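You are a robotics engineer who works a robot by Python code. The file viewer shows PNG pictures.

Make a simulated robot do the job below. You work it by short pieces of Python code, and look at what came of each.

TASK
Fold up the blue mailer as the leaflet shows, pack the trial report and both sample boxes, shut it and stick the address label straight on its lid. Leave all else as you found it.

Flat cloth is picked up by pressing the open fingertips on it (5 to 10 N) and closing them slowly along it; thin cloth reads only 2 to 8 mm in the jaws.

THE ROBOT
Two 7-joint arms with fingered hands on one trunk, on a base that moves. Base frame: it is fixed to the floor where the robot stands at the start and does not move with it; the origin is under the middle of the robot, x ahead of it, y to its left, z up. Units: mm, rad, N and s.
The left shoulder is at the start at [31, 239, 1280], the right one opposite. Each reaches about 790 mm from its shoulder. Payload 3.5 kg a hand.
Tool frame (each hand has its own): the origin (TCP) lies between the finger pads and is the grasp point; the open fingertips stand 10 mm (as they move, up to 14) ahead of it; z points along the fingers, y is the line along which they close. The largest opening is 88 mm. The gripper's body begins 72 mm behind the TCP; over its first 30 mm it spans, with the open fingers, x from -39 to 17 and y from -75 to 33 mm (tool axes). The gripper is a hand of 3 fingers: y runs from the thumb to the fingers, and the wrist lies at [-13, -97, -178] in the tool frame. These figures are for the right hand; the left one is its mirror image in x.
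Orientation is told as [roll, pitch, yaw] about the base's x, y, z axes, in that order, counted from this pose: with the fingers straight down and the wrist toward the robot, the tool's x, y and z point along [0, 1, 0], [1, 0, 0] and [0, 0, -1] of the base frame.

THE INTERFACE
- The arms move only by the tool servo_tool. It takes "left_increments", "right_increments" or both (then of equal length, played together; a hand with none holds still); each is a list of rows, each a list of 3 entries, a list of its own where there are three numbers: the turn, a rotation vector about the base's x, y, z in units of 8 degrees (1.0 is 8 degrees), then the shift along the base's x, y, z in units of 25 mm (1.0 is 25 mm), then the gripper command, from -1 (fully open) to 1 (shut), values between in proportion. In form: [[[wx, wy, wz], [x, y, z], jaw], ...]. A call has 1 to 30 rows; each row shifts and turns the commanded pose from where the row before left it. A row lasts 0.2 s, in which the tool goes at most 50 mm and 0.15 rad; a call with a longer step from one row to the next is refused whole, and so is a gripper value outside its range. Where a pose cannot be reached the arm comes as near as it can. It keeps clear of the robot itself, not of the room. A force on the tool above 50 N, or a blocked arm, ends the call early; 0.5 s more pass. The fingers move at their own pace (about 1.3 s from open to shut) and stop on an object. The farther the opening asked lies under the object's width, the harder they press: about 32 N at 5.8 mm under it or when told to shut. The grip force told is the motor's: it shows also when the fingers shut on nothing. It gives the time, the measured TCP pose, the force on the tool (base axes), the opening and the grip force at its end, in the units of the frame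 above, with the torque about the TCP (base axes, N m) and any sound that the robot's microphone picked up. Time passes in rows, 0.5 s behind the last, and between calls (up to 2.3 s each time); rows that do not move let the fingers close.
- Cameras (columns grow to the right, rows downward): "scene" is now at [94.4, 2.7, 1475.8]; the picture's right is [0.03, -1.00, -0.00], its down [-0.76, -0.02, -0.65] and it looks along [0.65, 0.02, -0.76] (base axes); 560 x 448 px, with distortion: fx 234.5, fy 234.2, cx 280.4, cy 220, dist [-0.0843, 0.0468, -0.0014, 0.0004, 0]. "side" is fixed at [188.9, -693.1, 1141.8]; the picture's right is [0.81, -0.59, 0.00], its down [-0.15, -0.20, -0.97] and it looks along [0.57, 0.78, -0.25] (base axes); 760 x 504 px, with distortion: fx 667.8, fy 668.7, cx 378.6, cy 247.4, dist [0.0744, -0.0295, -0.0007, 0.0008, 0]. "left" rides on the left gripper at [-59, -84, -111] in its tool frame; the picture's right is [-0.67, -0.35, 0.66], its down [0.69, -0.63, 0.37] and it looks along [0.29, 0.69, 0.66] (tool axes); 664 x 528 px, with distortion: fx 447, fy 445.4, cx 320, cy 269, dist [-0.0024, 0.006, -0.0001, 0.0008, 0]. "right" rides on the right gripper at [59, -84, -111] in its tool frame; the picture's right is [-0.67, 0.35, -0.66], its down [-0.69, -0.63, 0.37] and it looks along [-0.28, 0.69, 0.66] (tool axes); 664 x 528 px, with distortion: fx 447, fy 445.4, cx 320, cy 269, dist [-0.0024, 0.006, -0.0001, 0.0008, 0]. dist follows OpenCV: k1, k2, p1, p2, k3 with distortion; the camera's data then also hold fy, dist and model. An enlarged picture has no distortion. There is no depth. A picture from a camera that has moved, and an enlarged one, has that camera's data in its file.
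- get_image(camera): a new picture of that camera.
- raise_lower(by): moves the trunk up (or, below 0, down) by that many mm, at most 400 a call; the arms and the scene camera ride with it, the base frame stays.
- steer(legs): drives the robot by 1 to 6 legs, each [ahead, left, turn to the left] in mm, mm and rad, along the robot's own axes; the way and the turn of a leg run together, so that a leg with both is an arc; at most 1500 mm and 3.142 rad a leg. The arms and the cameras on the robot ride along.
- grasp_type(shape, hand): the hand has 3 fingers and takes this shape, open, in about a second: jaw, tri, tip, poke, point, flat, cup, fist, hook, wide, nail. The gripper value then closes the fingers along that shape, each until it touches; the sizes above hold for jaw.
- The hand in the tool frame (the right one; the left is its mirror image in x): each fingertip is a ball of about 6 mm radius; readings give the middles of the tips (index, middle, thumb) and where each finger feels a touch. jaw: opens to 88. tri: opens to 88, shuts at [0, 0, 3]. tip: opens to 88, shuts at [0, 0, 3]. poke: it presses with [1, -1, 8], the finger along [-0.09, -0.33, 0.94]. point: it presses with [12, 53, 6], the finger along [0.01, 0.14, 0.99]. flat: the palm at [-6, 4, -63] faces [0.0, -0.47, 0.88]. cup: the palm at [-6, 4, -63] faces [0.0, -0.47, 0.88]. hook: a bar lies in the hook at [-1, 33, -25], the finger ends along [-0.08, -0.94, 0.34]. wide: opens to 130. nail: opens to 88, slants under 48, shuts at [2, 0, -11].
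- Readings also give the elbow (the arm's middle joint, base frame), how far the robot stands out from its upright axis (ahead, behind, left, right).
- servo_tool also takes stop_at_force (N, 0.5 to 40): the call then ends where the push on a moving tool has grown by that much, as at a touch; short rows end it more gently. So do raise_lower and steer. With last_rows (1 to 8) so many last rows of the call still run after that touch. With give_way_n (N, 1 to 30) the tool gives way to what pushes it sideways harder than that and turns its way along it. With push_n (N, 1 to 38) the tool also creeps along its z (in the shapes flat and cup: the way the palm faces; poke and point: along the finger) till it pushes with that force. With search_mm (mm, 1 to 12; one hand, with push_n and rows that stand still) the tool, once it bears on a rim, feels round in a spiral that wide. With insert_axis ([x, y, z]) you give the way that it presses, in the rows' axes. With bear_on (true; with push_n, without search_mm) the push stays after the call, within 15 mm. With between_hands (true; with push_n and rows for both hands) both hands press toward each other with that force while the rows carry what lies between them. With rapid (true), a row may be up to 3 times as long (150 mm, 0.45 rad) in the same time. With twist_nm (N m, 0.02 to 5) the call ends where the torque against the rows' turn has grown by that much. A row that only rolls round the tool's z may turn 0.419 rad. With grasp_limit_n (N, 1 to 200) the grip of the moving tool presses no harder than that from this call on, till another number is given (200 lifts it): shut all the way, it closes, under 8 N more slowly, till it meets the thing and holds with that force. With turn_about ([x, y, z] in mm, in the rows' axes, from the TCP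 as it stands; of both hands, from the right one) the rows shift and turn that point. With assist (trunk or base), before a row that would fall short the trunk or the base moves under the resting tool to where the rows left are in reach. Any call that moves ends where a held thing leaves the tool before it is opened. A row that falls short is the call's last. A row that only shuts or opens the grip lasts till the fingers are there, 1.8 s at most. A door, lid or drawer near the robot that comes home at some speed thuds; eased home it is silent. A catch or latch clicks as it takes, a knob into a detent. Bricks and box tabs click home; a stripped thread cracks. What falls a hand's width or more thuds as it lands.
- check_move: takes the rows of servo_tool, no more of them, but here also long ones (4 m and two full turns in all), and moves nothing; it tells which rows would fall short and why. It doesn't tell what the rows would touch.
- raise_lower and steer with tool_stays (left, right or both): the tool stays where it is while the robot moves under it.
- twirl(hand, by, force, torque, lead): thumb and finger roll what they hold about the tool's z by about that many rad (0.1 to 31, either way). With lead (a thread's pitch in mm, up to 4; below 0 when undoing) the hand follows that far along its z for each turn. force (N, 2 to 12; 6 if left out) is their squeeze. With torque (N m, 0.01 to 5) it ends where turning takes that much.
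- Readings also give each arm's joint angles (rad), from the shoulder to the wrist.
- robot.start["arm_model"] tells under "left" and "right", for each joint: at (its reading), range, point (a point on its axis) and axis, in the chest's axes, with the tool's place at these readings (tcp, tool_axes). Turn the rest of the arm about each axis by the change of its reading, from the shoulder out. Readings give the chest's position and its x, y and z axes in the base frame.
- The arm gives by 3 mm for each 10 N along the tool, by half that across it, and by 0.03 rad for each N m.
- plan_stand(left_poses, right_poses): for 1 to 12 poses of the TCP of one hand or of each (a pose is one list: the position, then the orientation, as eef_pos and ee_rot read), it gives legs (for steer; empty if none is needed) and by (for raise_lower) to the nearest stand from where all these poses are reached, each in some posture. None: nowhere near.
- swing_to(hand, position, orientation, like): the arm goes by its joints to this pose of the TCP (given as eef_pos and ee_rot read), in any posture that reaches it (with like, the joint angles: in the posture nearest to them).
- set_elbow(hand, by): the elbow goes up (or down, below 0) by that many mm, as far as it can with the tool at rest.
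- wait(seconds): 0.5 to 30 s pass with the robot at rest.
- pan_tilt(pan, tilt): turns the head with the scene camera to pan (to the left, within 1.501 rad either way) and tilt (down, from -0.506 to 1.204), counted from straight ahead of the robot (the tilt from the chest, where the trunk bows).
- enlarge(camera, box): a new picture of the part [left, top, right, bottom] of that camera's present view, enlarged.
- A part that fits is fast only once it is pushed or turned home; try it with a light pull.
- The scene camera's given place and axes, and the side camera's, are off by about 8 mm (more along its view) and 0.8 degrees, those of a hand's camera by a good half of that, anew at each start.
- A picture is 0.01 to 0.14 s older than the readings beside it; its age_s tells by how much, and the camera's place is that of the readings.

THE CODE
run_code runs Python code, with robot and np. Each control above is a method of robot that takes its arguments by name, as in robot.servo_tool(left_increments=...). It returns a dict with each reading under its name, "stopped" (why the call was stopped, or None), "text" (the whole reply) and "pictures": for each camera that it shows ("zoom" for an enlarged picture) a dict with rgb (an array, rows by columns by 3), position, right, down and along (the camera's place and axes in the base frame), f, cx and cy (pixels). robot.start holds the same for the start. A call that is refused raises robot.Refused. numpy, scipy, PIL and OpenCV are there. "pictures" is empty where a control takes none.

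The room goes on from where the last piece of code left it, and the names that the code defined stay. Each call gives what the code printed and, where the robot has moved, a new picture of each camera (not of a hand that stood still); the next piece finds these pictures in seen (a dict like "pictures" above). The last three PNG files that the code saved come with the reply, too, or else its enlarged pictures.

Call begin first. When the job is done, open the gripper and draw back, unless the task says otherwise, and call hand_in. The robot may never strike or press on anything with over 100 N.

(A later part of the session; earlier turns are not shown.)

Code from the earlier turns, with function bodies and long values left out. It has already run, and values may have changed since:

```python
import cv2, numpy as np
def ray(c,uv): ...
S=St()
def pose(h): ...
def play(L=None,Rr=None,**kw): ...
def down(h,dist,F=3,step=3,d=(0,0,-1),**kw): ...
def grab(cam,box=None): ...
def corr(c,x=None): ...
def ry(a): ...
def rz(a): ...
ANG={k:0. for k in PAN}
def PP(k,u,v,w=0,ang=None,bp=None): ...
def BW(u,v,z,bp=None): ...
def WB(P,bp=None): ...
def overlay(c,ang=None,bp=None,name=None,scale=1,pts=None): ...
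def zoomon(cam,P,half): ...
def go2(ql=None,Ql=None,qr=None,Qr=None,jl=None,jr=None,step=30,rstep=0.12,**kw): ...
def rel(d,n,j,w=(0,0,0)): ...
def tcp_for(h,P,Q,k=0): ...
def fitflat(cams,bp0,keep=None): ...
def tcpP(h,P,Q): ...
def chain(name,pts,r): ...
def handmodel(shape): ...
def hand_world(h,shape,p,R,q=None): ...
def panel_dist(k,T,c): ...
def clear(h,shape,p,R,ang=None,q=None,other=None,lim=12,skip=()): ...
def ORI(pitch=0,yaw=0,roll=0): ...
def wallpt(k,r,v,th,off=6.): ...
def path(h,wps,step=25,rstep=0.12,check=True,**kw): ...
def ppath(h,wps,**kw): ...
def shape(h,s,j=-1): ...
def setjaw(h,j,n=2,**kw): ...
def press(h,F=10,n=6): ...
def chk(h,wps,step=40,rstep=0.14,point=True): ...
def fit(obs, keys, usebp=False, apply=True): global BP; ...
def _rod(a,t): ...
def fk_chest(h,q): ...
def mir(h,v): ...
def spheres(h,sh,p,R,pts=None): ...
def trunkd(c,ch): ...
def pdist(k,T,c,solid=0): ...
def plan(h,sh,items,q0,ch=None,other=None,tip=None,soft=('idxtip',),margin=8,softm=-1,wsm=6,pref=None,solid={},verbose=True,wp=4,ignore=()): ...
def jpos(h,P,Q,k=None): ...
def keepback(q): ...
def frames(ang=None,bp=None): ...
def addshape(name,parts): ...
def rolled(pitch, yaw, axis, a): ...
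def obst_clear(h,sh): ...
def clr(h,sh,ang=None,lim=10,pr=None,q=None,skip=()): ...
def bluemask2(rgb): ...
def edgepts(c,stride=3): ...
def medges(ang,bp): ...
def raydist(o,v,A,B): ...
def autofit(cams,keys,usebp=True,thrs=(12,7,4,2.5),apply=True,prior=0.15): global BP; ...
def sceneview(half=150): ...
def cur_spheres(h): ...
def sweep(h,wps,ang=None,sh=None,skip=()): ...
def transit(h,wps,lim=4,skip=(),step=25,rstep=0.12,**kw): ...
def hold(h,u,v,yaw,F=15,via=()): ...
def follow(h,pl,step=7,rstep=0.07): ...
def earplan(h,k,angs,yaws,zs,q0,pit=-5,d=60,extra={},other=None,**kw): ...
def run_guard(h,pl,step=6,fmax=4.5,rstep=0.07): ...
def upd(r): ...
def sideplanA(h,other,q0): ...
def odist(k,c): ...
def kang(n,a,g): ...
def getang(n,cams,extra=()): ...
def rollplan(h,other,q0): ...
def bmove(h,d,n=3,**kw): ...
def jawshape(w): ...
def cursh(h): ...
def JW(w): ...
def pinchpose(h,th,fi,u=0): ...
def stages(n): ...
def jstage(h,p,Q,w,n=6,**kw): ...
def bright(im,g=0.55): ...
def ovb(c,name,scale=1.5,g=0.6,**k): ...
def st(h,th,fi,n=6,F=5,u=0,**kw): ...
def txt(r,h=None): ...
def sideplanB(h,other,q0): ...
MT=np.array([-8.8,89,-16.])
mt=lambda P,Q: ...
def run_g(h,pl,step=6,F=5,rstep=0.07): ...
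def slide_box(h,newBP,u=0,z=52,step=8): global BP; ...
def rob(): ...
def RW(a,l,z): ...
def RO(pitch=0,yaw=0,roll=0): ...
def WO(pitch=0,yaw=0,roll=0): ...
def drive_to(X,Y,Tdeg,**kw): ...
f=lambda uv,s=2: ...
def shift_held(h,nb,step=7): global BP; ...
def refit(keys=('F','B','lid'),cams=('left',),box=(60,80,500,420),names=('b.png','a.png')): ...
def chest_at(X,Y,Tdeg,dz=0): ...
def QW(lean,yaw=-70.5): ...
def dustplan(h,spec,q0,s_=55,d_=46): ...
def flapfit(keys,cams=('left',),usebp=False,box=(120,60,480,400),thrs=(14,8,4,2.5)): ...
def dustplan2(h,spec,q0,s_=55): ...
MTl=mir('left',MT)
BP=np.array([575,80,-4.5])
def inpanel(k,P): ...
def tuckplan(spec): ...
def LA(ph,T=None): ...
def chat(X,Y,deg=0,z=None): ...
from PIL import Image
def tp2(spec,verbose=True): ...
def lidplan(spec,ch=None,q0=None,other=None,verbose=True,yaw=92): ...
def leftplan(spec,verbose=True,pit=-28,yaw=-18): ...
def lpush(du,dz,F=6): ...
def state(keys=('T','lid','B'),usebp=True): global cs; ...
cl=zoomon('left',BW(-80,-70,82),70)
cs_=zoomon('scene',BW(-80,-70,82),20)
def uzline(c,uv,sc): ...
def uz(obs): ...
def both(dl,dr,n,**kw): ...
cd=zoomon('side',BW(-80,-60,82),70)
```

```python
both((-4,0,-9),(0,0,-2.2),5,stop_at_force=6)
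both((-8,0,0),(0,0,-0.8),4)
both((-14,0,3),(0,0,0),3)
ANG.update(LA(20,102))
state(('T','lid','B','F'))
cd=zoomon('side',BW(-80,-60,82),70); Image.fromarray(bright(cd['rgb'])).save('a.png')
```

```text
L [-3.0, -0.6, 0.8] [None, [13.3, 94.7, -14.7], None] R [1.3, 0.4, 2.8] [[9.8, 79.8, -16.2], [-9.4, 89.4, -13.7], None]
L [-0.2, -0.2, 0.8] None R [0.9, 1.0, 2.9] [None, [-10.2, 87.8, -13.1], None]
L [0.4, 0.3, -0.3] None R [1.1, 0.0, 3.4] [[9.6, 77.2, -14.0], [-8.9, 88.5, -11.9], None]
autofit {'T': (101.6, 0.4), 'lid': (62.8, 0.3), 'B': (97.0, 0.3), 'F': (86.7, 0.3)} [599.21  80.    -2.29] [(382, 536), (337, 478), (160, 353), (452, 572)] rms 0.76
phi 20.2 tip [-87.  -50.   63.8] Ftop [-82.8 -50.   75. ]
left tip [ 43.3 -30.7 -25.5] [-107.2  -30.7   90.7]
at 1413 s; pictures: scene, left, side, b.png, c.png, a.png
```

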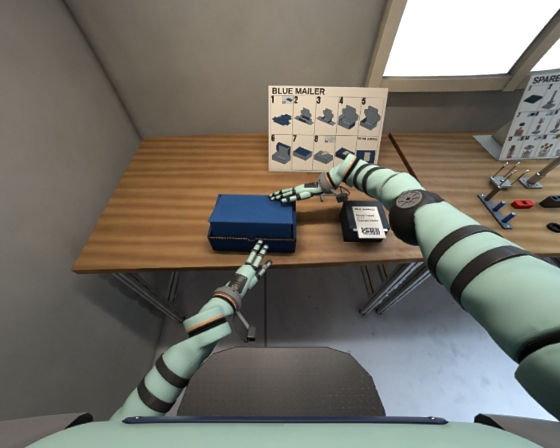

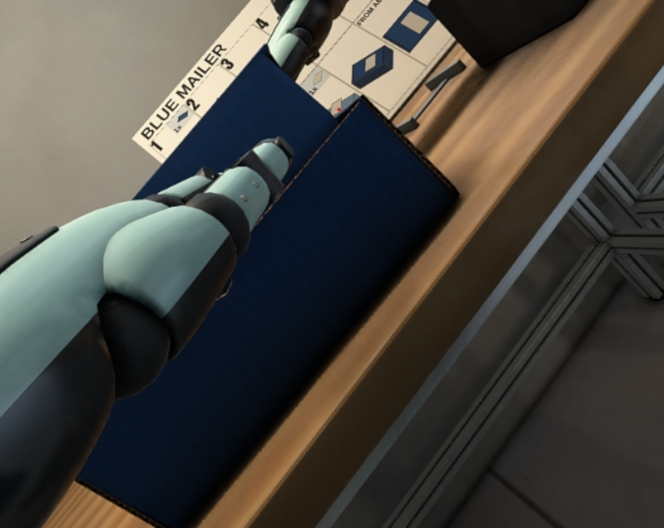

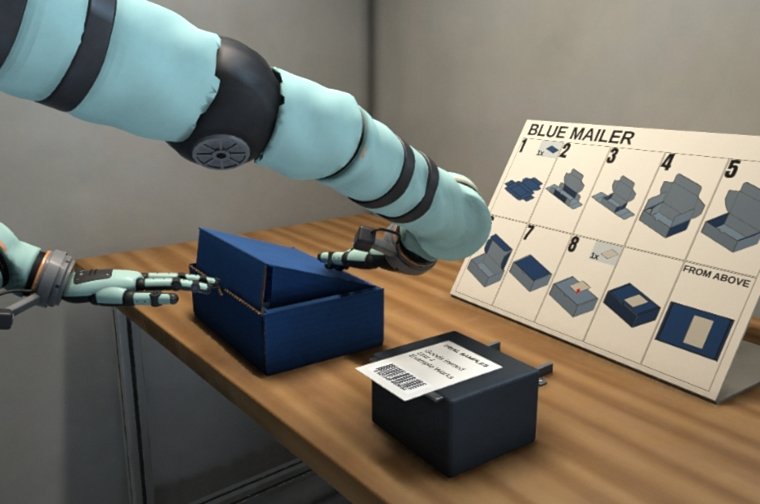

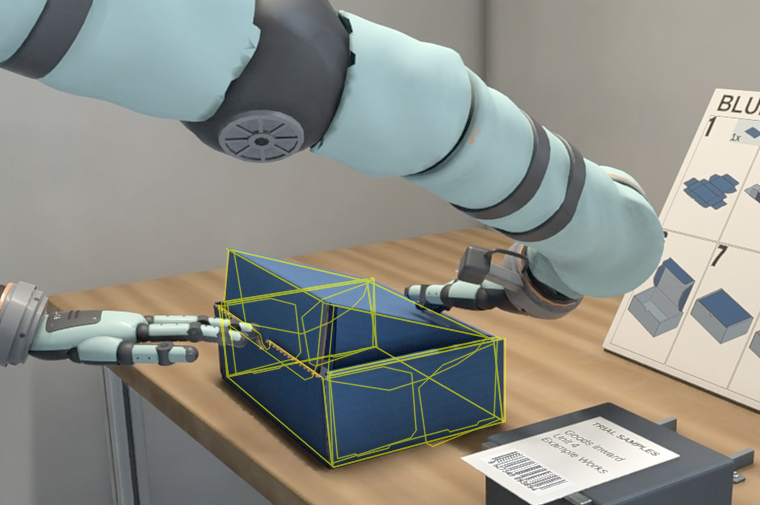

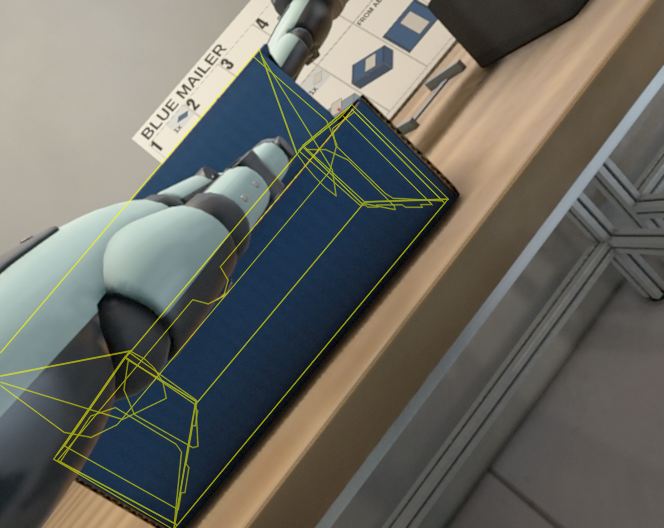

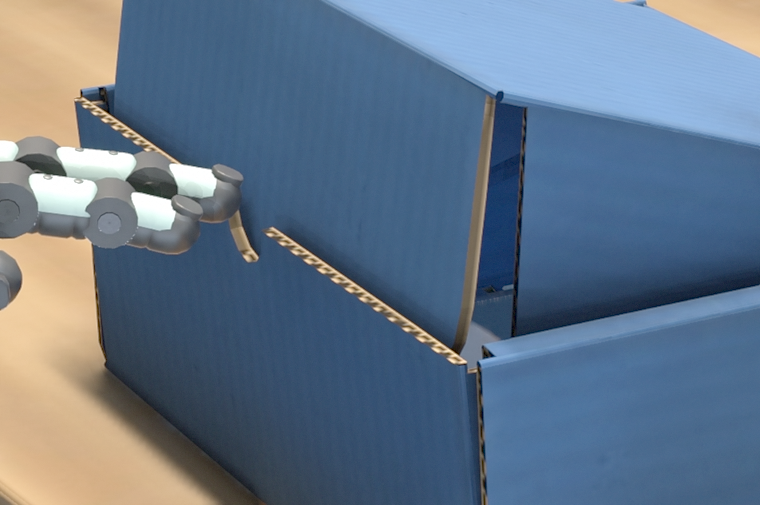

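```python
BP[:]=[594.5,79.3,-2.1]; ANG.update(B=92,F=86); ANG.update(LA(20,100))
Q=ORI(0,-18); p,R=pose('left'); t0=WB(p+R@MTl); print(t0)
top=PP('lid',155+130,0,-7.5)
wl=[(BW(-120,-20,165)-ORI(-20,-18)@MTl,ORI(-20,-18)),(top+[0,0,25]-Q@MTl,Q),(top+[0,0,8]-Q@MTl,Q)]
print(sweep('left',wl)); print(chk('left',wl,point=False))
transit('left',wl,lim=3)
r=down('left',16,F=2,step=2); print(r['left_force'],r.get('left_touch'),WB(pose('left')[0]+pose('left')[1]@MTl), r['right_force'])
```

```text
[-102.73  -29.86   91.55]
{'floor': (95, 'midtip', 0, 0.12), 'F': (25, 'midtip', 0, 0.12), 'lid': (6, 'idxtip', 2, 1.0), 'T': (9, 'idxtip', 2, 1.0), 'eFR': (73, 'idxtip', 0, 0.12), 'SR': (78, 'idxtip', 0, 0.12), 'KR': (66, 'idxtip', 0, 0.12), 'IR': (74, 'idxtip', 0, 0.12), 'DR': (72, 'idxtip', 0, 0.12), 'table': (94, 'idxtip', 0, 0.12), 'DL': (94, 'palm', 2, 1.0), 'other': (92, 'idxtip', 2, 1.0)}
every row is in reach
min clearance [('lid', (6, 'idxtip', 2, 1.0)), ('T', (9, 'idxtip', 2, 1.0))]
[0.6, 0.6, 2.2] [[-10.2, 79.8, -15.3], [9.1, 87.0, -12.0], None] [-43.34  -0.16 119.44] [1.0, 0.4, 2.4]
at 1419 s; pictures: scene, left, side
```

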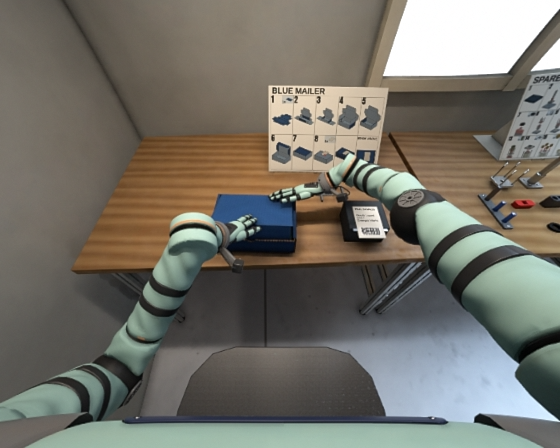

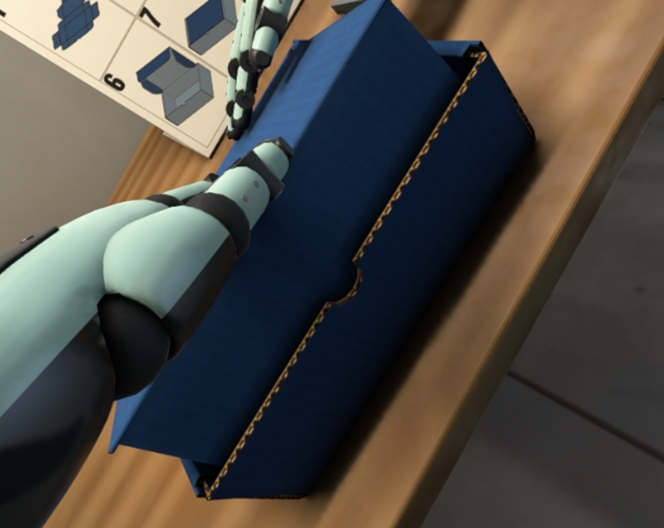

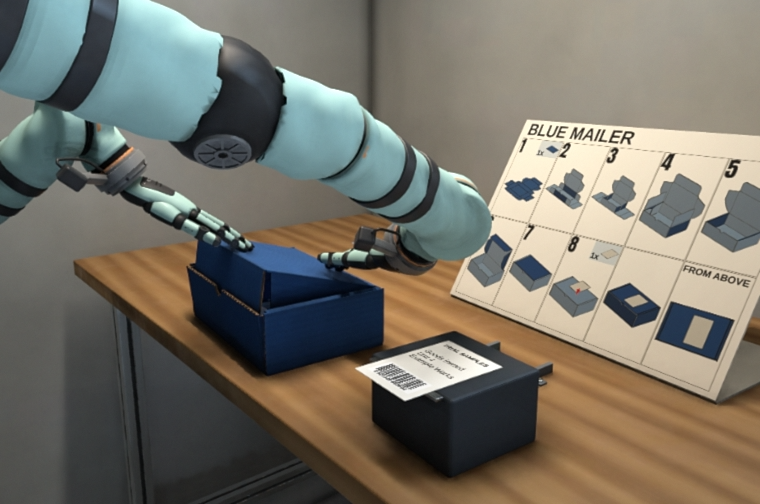

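```python
p,R=pose('right'); path('right',[(p+[0,0,12],R),(p+[-25,-20,60],R)],step=12)
r=bmove('left',(-3,0,-20),n=8,stop_at_force=6); print(r['left_force'],r.get('left_touch'),WB(pose('left')[0]+pose('left')[1]@MTl))
ANG.update(LA(9,96)); ANG['F']=84
cs=flapfit(['lid','B','F'],cams=('left','right'),usebp=True)
cd=zoomon('side',BW(-30,-60,62),110); Image.fromarray(bright(cd['rgb'])).save('a.png')
```

```text
[0.7, -0.4, 1.2] [None, [9.9, 88.4, -11.5], None] [-46.74   0.33  99.24]
autofit {'lid': (76.7, 0.3), 'B': (95.0, 0.2), 'F': (80.3, 0.2)} [598.47  79.48  -2.22] [(317, 476), (226, 343), (565, 674), (455, 525)] rms 0.81
at 1423 s; pictures: scene, right, left, side, b.png, c.png, a.png
```

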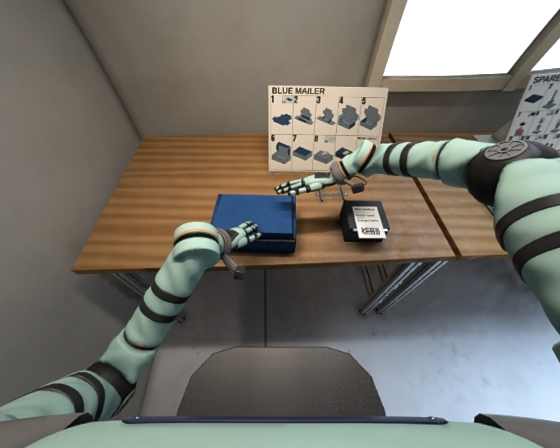

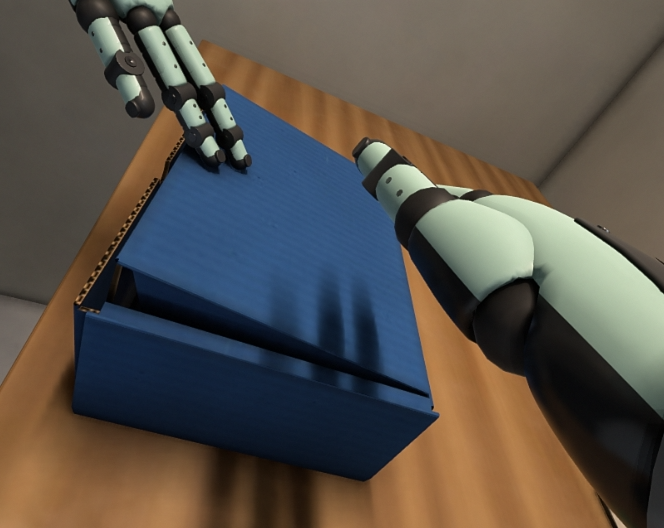

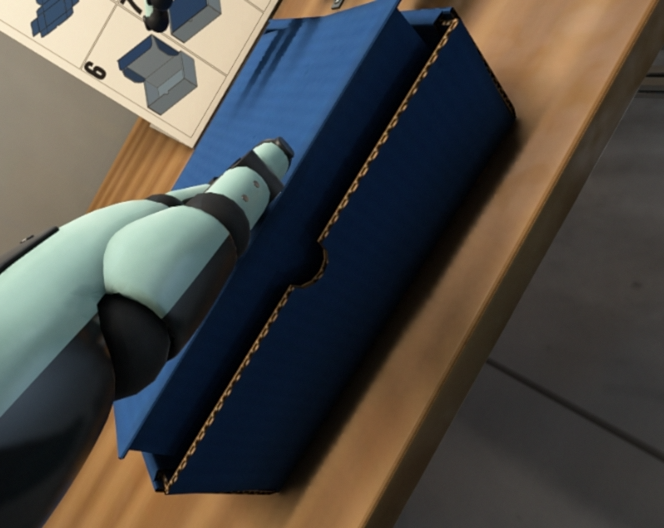

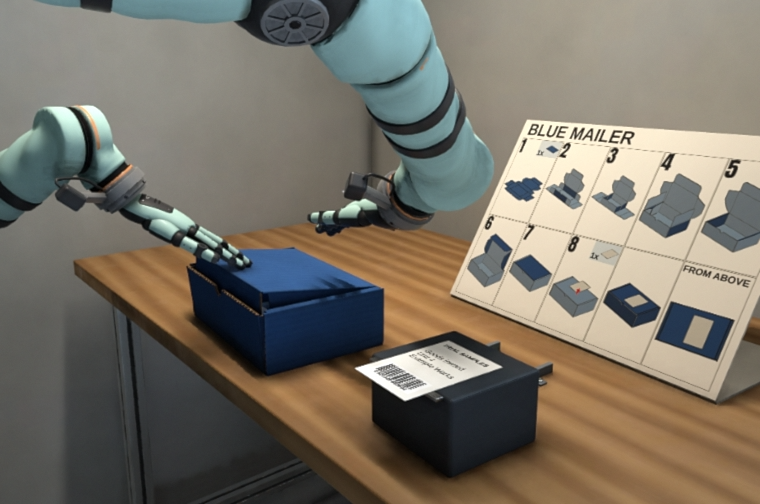

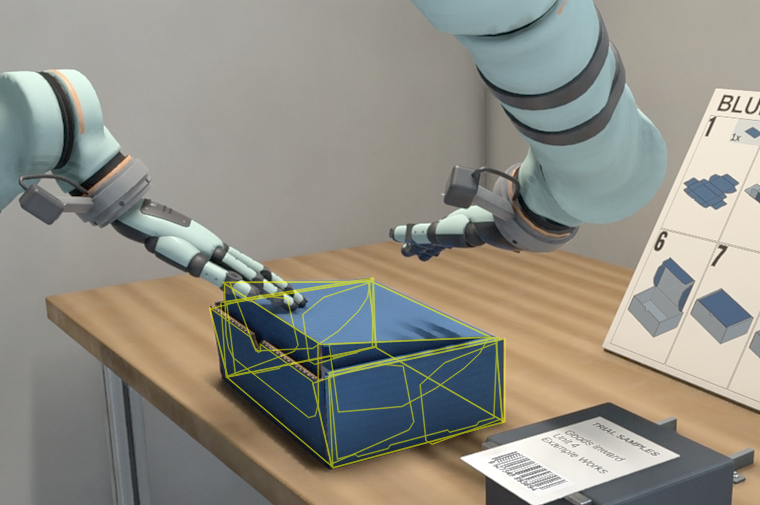

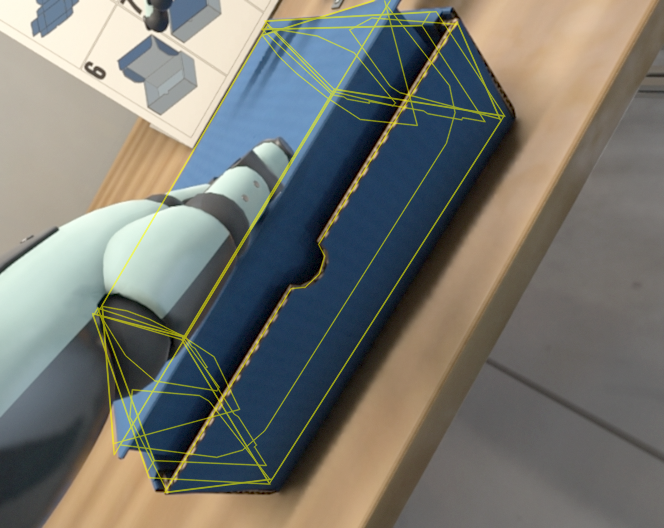

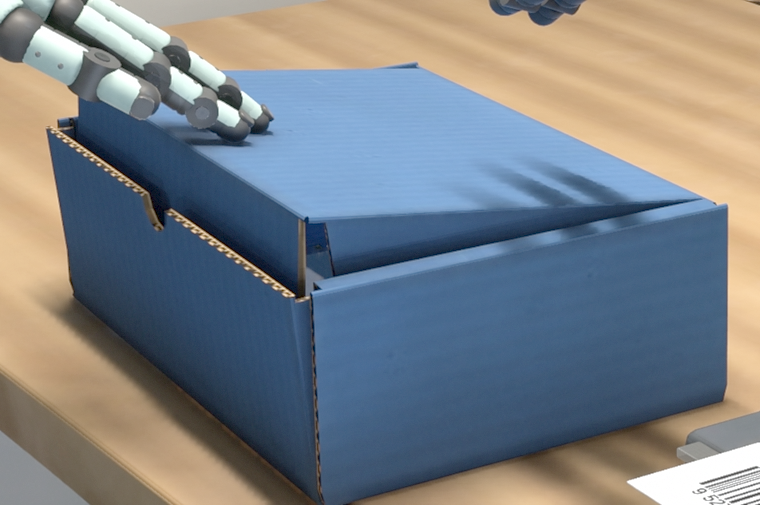

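```python
r=bmove('left',(1,0,-16),n=8,stop_at_force=6); print(r['left_force'],r.get('left_touch'),WB(pose('left')[0]+pose('left')[1]@MTl), r.get('sound'))
ANG.update(LA(0,88)); ANG['F']=82
cs=flapfit(['lid','B','F'],cams=('left','right'),usebp=True)
cd=zoomon('side',BW(-10,-60,52),120); Image.fromarray(bright(cd['rgb'])).save('a.png')
Image.fromarray(bright(grab('right',(40,100,480,500))['rgb'])).save('c.png')
```

```text
[-0.2, -1.0, 0.8] [None, [7.9, 89.0, -11.0], None] [-50.16  -0.2   83.86] None
autofit {'lid': (87.1, 0.3), 'B': (92.6, 0.3), 'F': (82.3, 0.3)} [597.51  79.09  -2.46] [(268, 359), (268, 344), (493, 599), (491, 507)] rms 0.67
at 1425 s; pictures: scene, left, side, b.png, a.png, c.png
```

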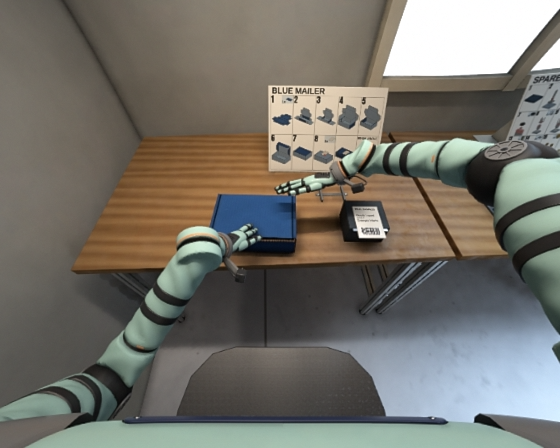

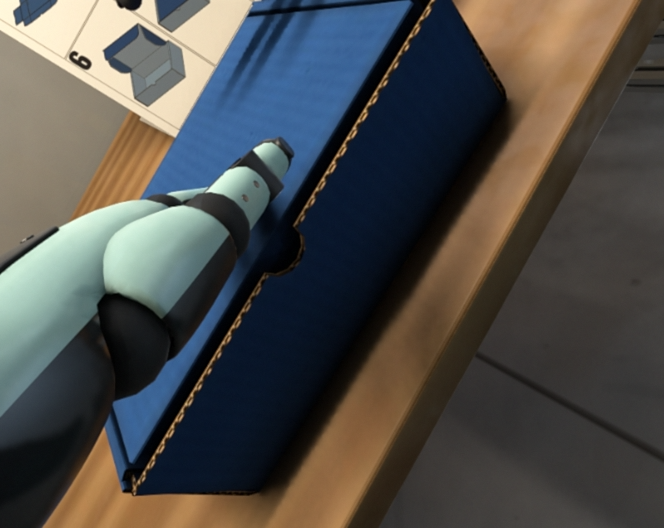

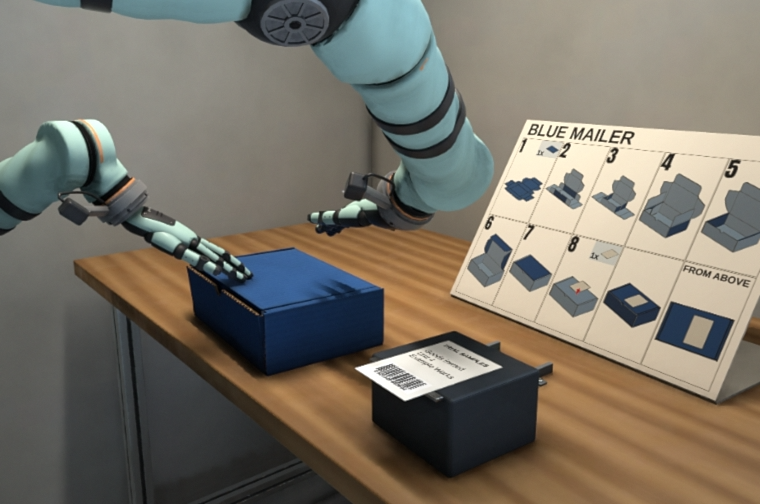

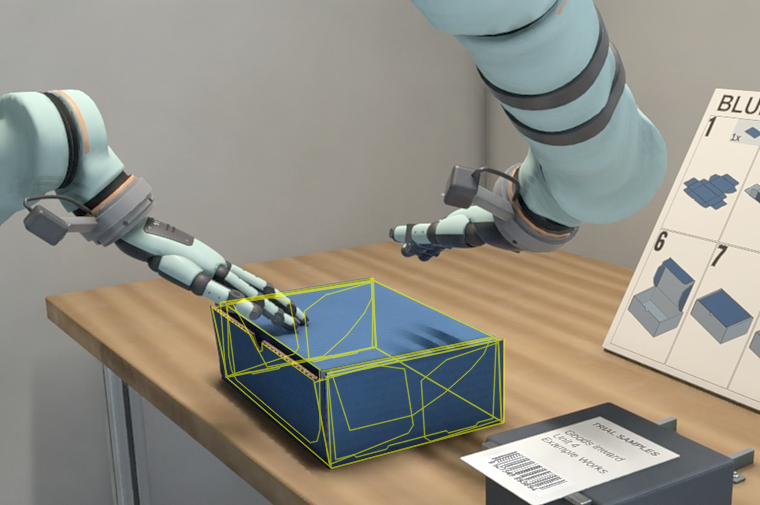

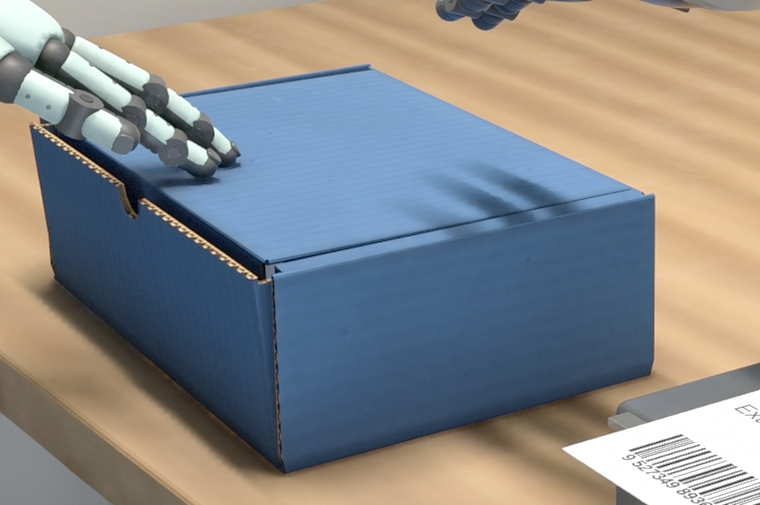

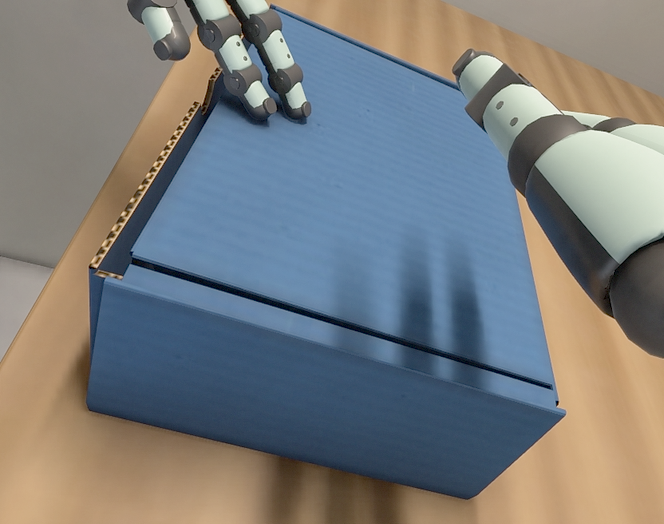

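```python
r=bmove('left',(0.5,0,-3),n=3,stop_at_force=4); print(r['left_force'],r.get('left_touch'),WB(pose('left')[0]+pose('left')[1]@MTl))
r=upd(robot.wait(seconds=20)); print(r['left_force'],r.get('left_touch'))
for i in range(3):
    r=bmove('left',(0,0,4),n=3); print(r['left_force'],r.get('left_touch'),WB(pose('left')[0]+pose('left')[1]@MTl))
r=upd(robot.wait(seconds=3)); print(r['left_force'],r.get('left_touch'))
cs=flapfit(['lid','B','F'],cams=('left','right'),usebp=True); print(180-ANG['B']-ANG['lid'])
cd=zoomon('side',BW(-10,-60,52),120); Image.fromarray(bright(cd['rgb'])).save('a.png')
Image.fromarray(bright(grab('right',(40,100,480,500))['rgb'])).save('c.png')
```

```text
[0.5, -0.4, 0.8] [None, [9.0, 88.9, -11.6], None] [-48.61  -0.14  80.36]
[0.5, -0.4, 0.7] [None, [9.7, 89.3, -11.7], None]
[1.0, 0.3, -0.6] None [-48.03  -1.04  83.76]
[-0.1, -0.4, 0.6] None [-48.57  -0.4   88.08]
[0.5, 0.1, 0.4] None [-48.75  -0.12  90.8 ]
[-1.0, -0.2, 0.4] None
autofit {'lid': (87.0, 0.3), 'B': (92.5, 0.2), 'F': (83.1, 0.2)} [596.14  79.05  -2.52] [(268, 375), (256, 346), (720, 743), (404, 426)] rms 0.86
0.49022908202999815
at 1452 s; pictures: scene, left, side, b.png, a.png, c.png
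```

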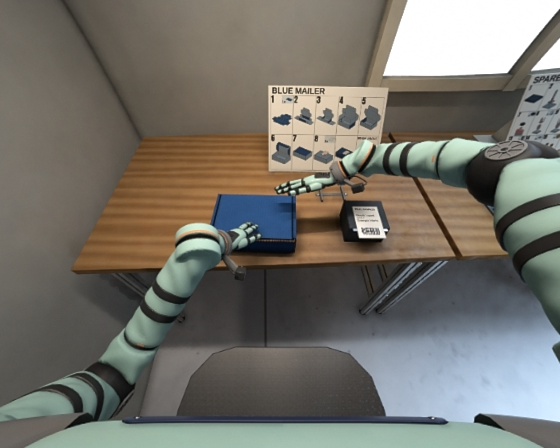

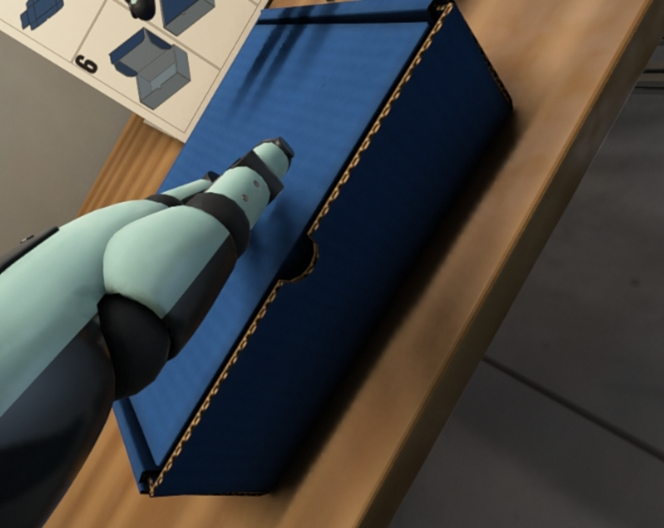

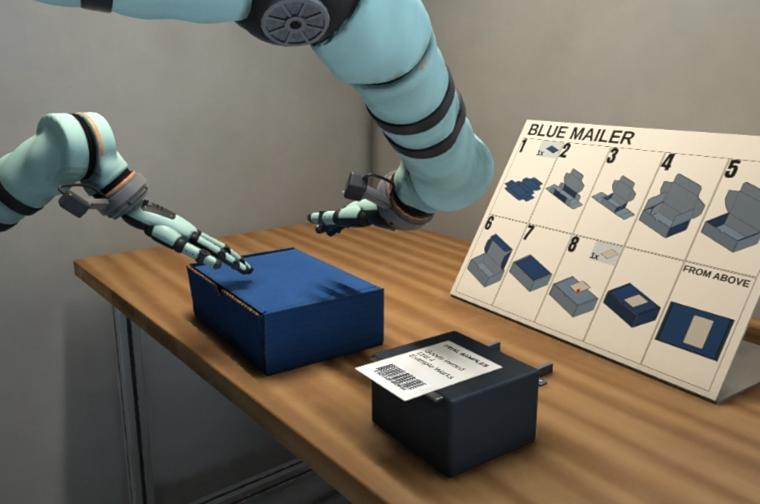

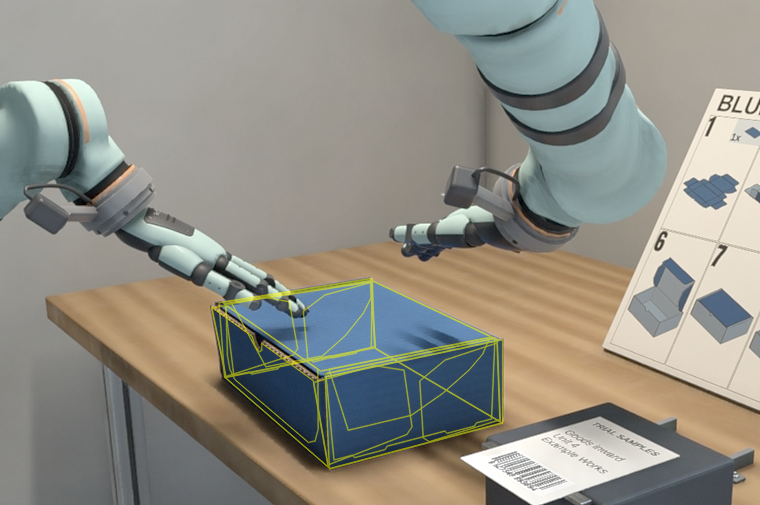

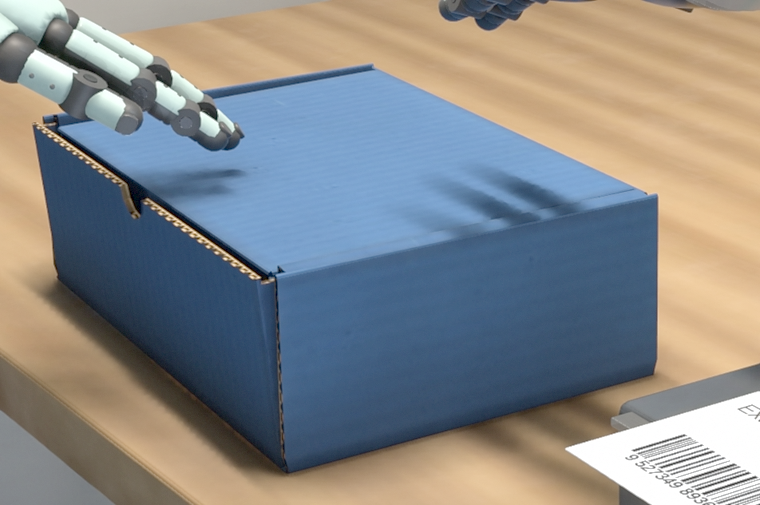

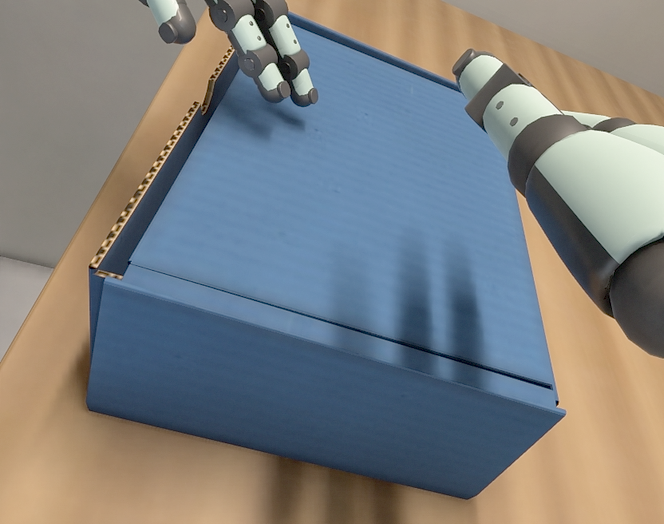

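```python
ANG.update(LA(-1,86))
QR=ORI(2,55); 
wr=[(BW(0,-117,125)-QR@MT,QR),(BW(0,-118,94)-QR@MT,QR)]
print(sweep('right',wr)); print(chk('right',wr,point=False))
QL=ORI(-14,-20)
wl=[(BW(-60,-10,112)-pose('left')[1]@MTl,pose('left')[1]),(BW(-120,-30,105)-QL@MTl,QL),(BW(-115,-45,62)-QL@MTl,QL),(BW(-100,-45,62)-QL@MTl,QL)]
print(sweep('left',wl)); print(chk('left',wl,point=False))
transit('right',wr,lim=3); transit('left',wl,lim=3)
c=zoomon('right',BW(0,-117,80),90); ovb(c,'a.png',1.3); c=zoomon('scene',BW(0,-100,80),25); ovb(c,'b.png',1.5)
```

```text
{'B': (71, 'midtip', 0, 0.11), 'lid': (13, 'midtip', 1, 1.0), 'eFR': (19, 'idxtip', 1, 1.0), 'eBR': (28, 'midtip', 1, 1.0), 'SR': (10, 'midtip', 1, 1.0), 'KR': (10, 'midtip', 1, 1.0), 'IR': (11, 'midtip', 1, 1.0), 'DR': (13, 'midtip', 1, 1.0), 'other': (94, 'idxtip', 0, 0.56), 'T': (42, 'thumbtip', 1, 1.0), 'F': (46, 'thumbtip', 1, 1.0), 'floor': (85, 'midtip', 1, 1.0), 'table': (88, 'midtip', 1, 1.0)}
every row is in reach
{'floor': (56, 'midtip', 3, 1.0), 'F': (5, 'midtip', 3, 1.0), 'lid': (16, 'midtip', 0, 0.33), 'T': (13, 'midtip', 3, 1.0), 'eFR': (56, 'idxtip', 3, 1.0), 'SR': (62, 'idxtip', 3, 1.0), 'KR': (48, 'idxtip', 3, 1.0), 'IR': (59, 'idxtip', 3, 1.0), 'DR': (58, 'idxtip', 3, 1.0), 'table': (56, 'midtip', 2, 1.0), 'other': (97, 'midtip', 0, 1.0)}
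every row is in reach
min clearance [('SR', (10, 'midtip', 1, 1.0)), ('KR', (10, 'midtip', 1, 1.0))]
min clearance [('F', (5, 'midtip', 3, 1.0)), ('T', (13, 'midtip', 3, 1.0))]
at 1458 s; pictures: scene, right, left, side, a.png, b.png
```

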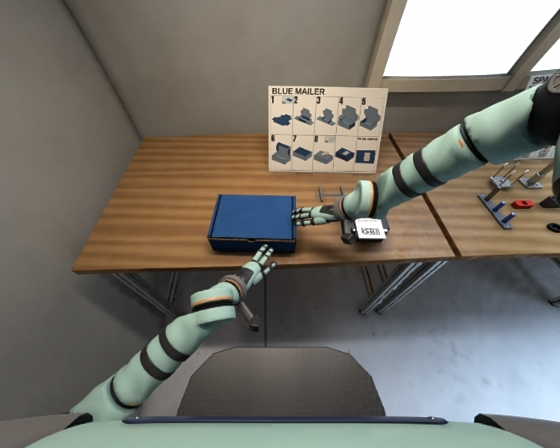

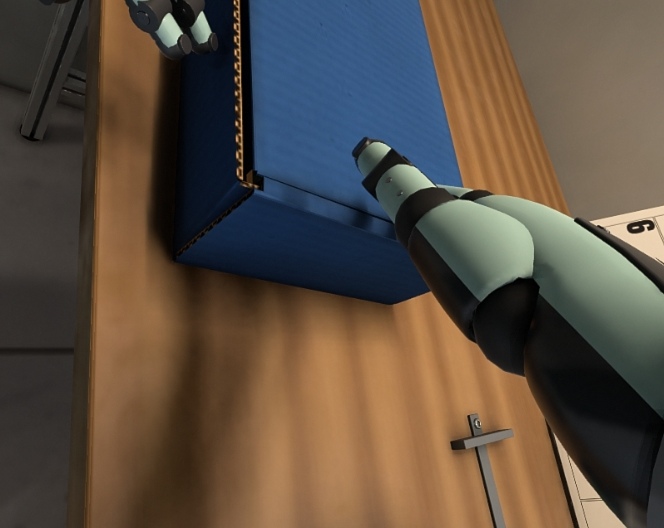

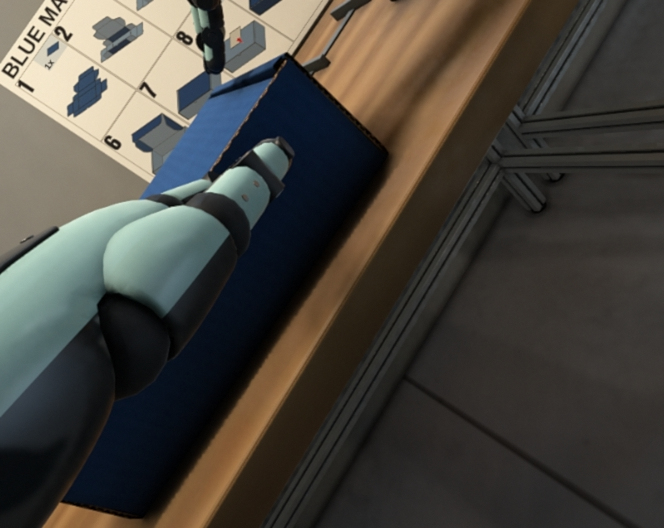

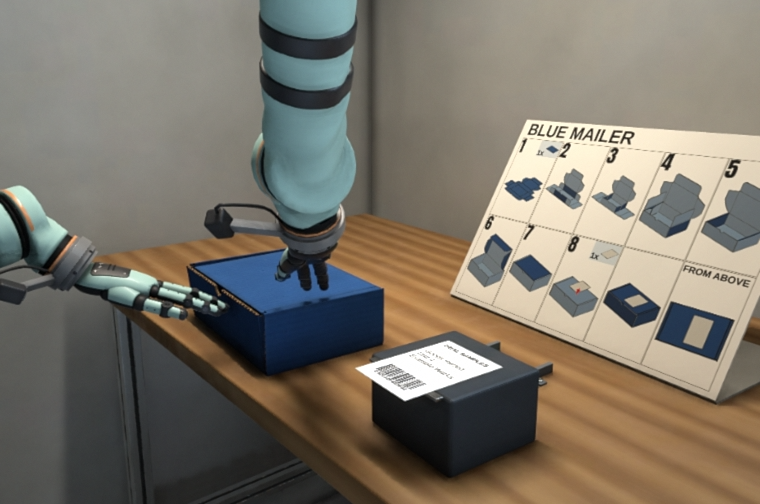

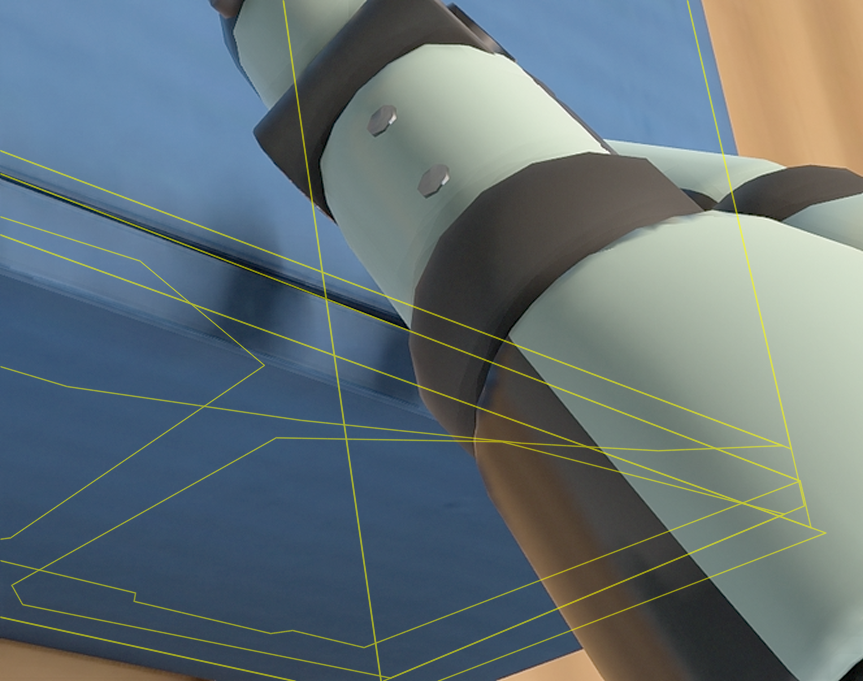

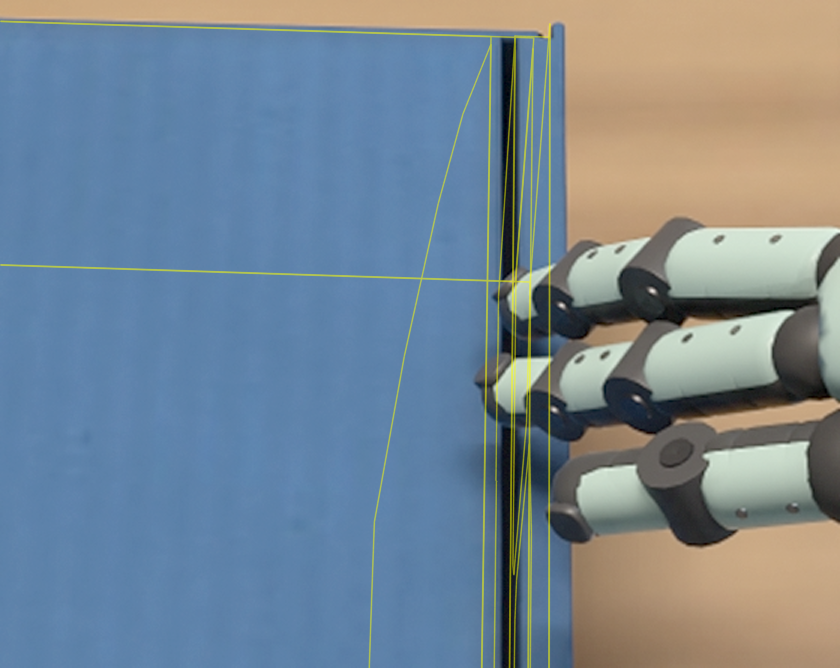

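```python
bmove('right',(0,-4,-3),n=2)
r=down('right',14,F=9,step=1.0); print(r['right_force'],r.get('right_touch'),WB(pose('right')[0]+pose('right')[1]@MT))
r=upd(robot.wait(seconds=0.5)); print(r['right_force'],r.get('right_touch'))
dirn=rz(BP[2])@np.array([1.,0,0])
for i in range(3):
    r=down('left',5,F=5,step=1.25,d=dirn); print('L',r['left_force'],r.get('left_touch'),np.round(WB(pose('left')[0]+pose('left')[1]@MTl),1),'R',r['right_force'])
    if r.get('stopped'): break
ANG['F']=88
cs=flapfit(['lid','B','F'],cams=('right','left'),usebp=True)
cd=zoomon('side',BW(-10,-60,52),120); Image.fromarray(bright(cd['rgb'])).save('a.png')
```

```text
[-1.0, -0.1, 6.8] [None, [-8.3, 89.8, -13.1], None] [  -3.63 -121.36   81.6 ]
[-1.3, -1.0, 7.1] [None, [-8.0, 90.1, -13.2], None]
L [-1.8, 0.4, 0.2] [None, [13.2, 94.2, -14.7], None] [-95.9 -43.7  62.2] R [-0.1, -0.8, 3.0]
L [-2.6, 0.5, -0.5] [None, [11.6, 95.3, -15.4], None] [-90.1 -44.9  63. ] R [-2.3, -1.6, 5.9]
L [-5.2, -0.3, -0.3] [None, [14.3, 95.3, -14.6], None] [-85.8 -43.7  63. ] R [0.5, -0.4, 6.0]
autofit {'lid': (88.8, 0.3), 'B': (91.2, 0.3), 'F': (87.8, 0.3)} [598.21  78.46  -3.07] [(207, 309), (324, 454), (277, 333), (180, 355)] rms 0.61
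at 1466 s; pictures: scene, right, left, side, b.png, c.png, a.png
```

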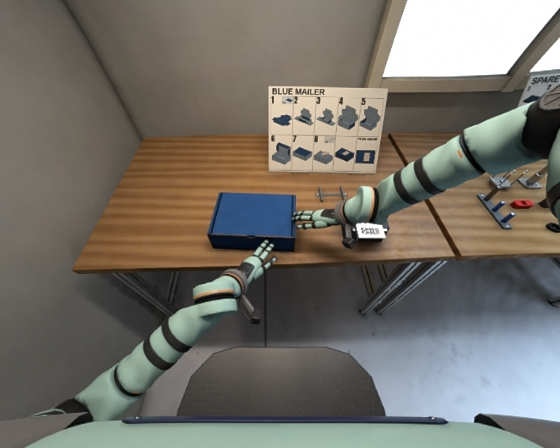

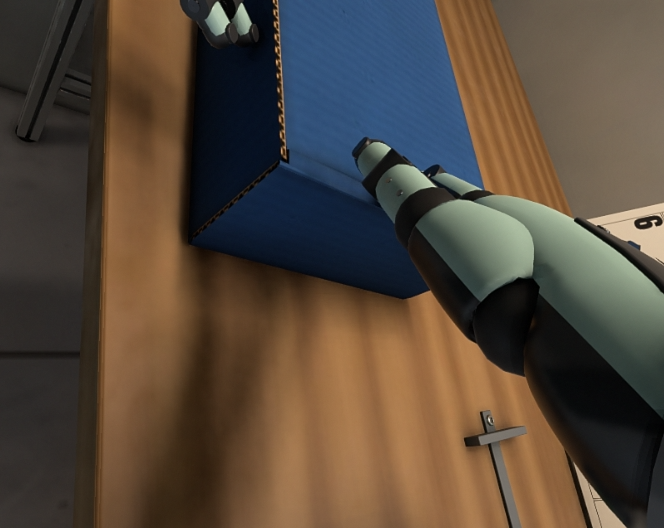

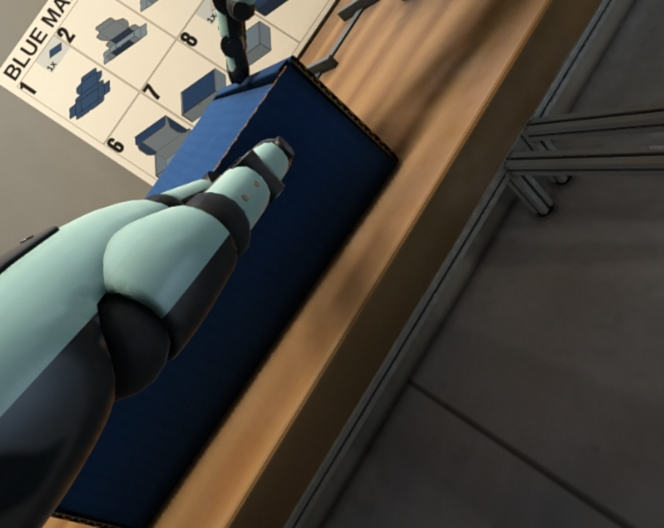

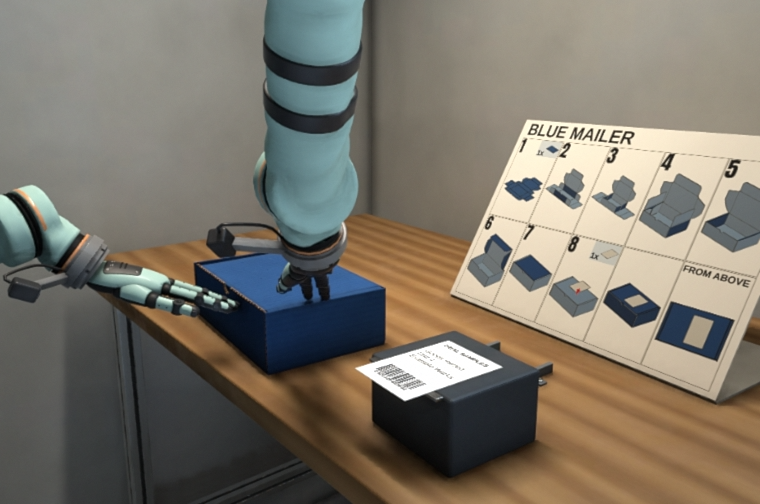

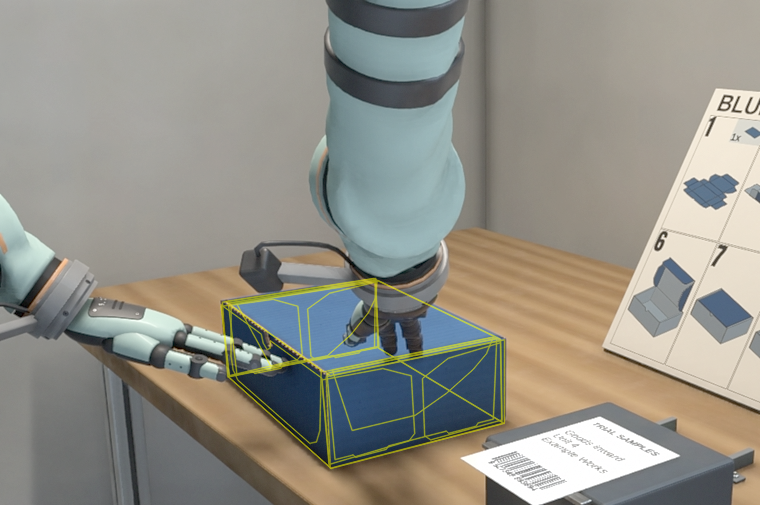

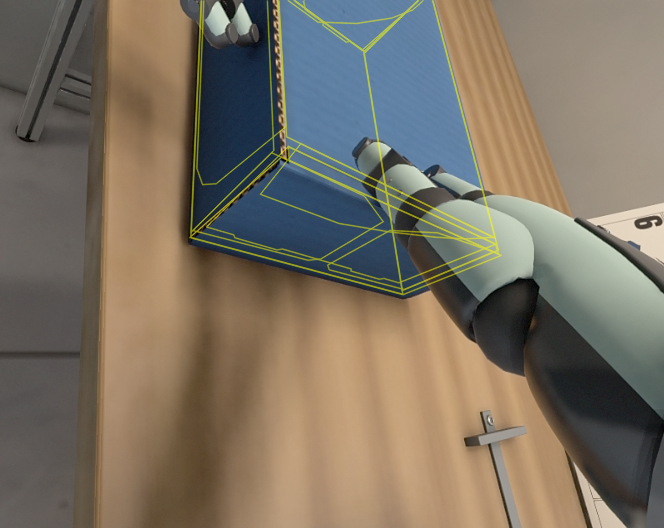

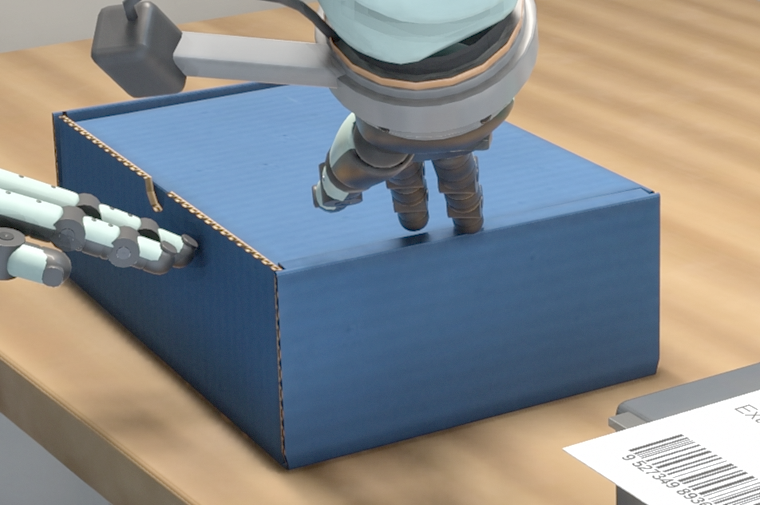

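```python
r=upd(robot.wait(seconds=25)); print(r['left_force'],r['right_force'])
r=bmove('left',(-8,0,0),n=6); r=bmove('left',(-22,0,5),n=3)
r=bmove('right',(0,0,6),n=3); r=bmove('right',(0,-10,40),n=3)
r=upd(robot.wait(seconds=4))
cs=flapfit(['lid','B','F'],cams=('right','left'),usebp=True); print(180-ANG['B']-ANG['lid'])
cd=zoomon('side',BW(-10,-60,52),120); Image.fromarray(bright(cd['rgb'])).save('a.png')
```

```text
[-0.3, -0.3, -0.4] [0.4, -0.8, 6.9]
autofit {'lid': (92.8, 0.4), 'B': (87.7, 0.3), 'F': (88.9, 0.3)} [598.29  78.29  -3.24] [(248, 356), (344, 476), (360, 368), (142, 264)] rms 0.56
-0.5263811454934455
at 1500 s; pictures: scene, right, left, side, b.png, c.png, a.png
```

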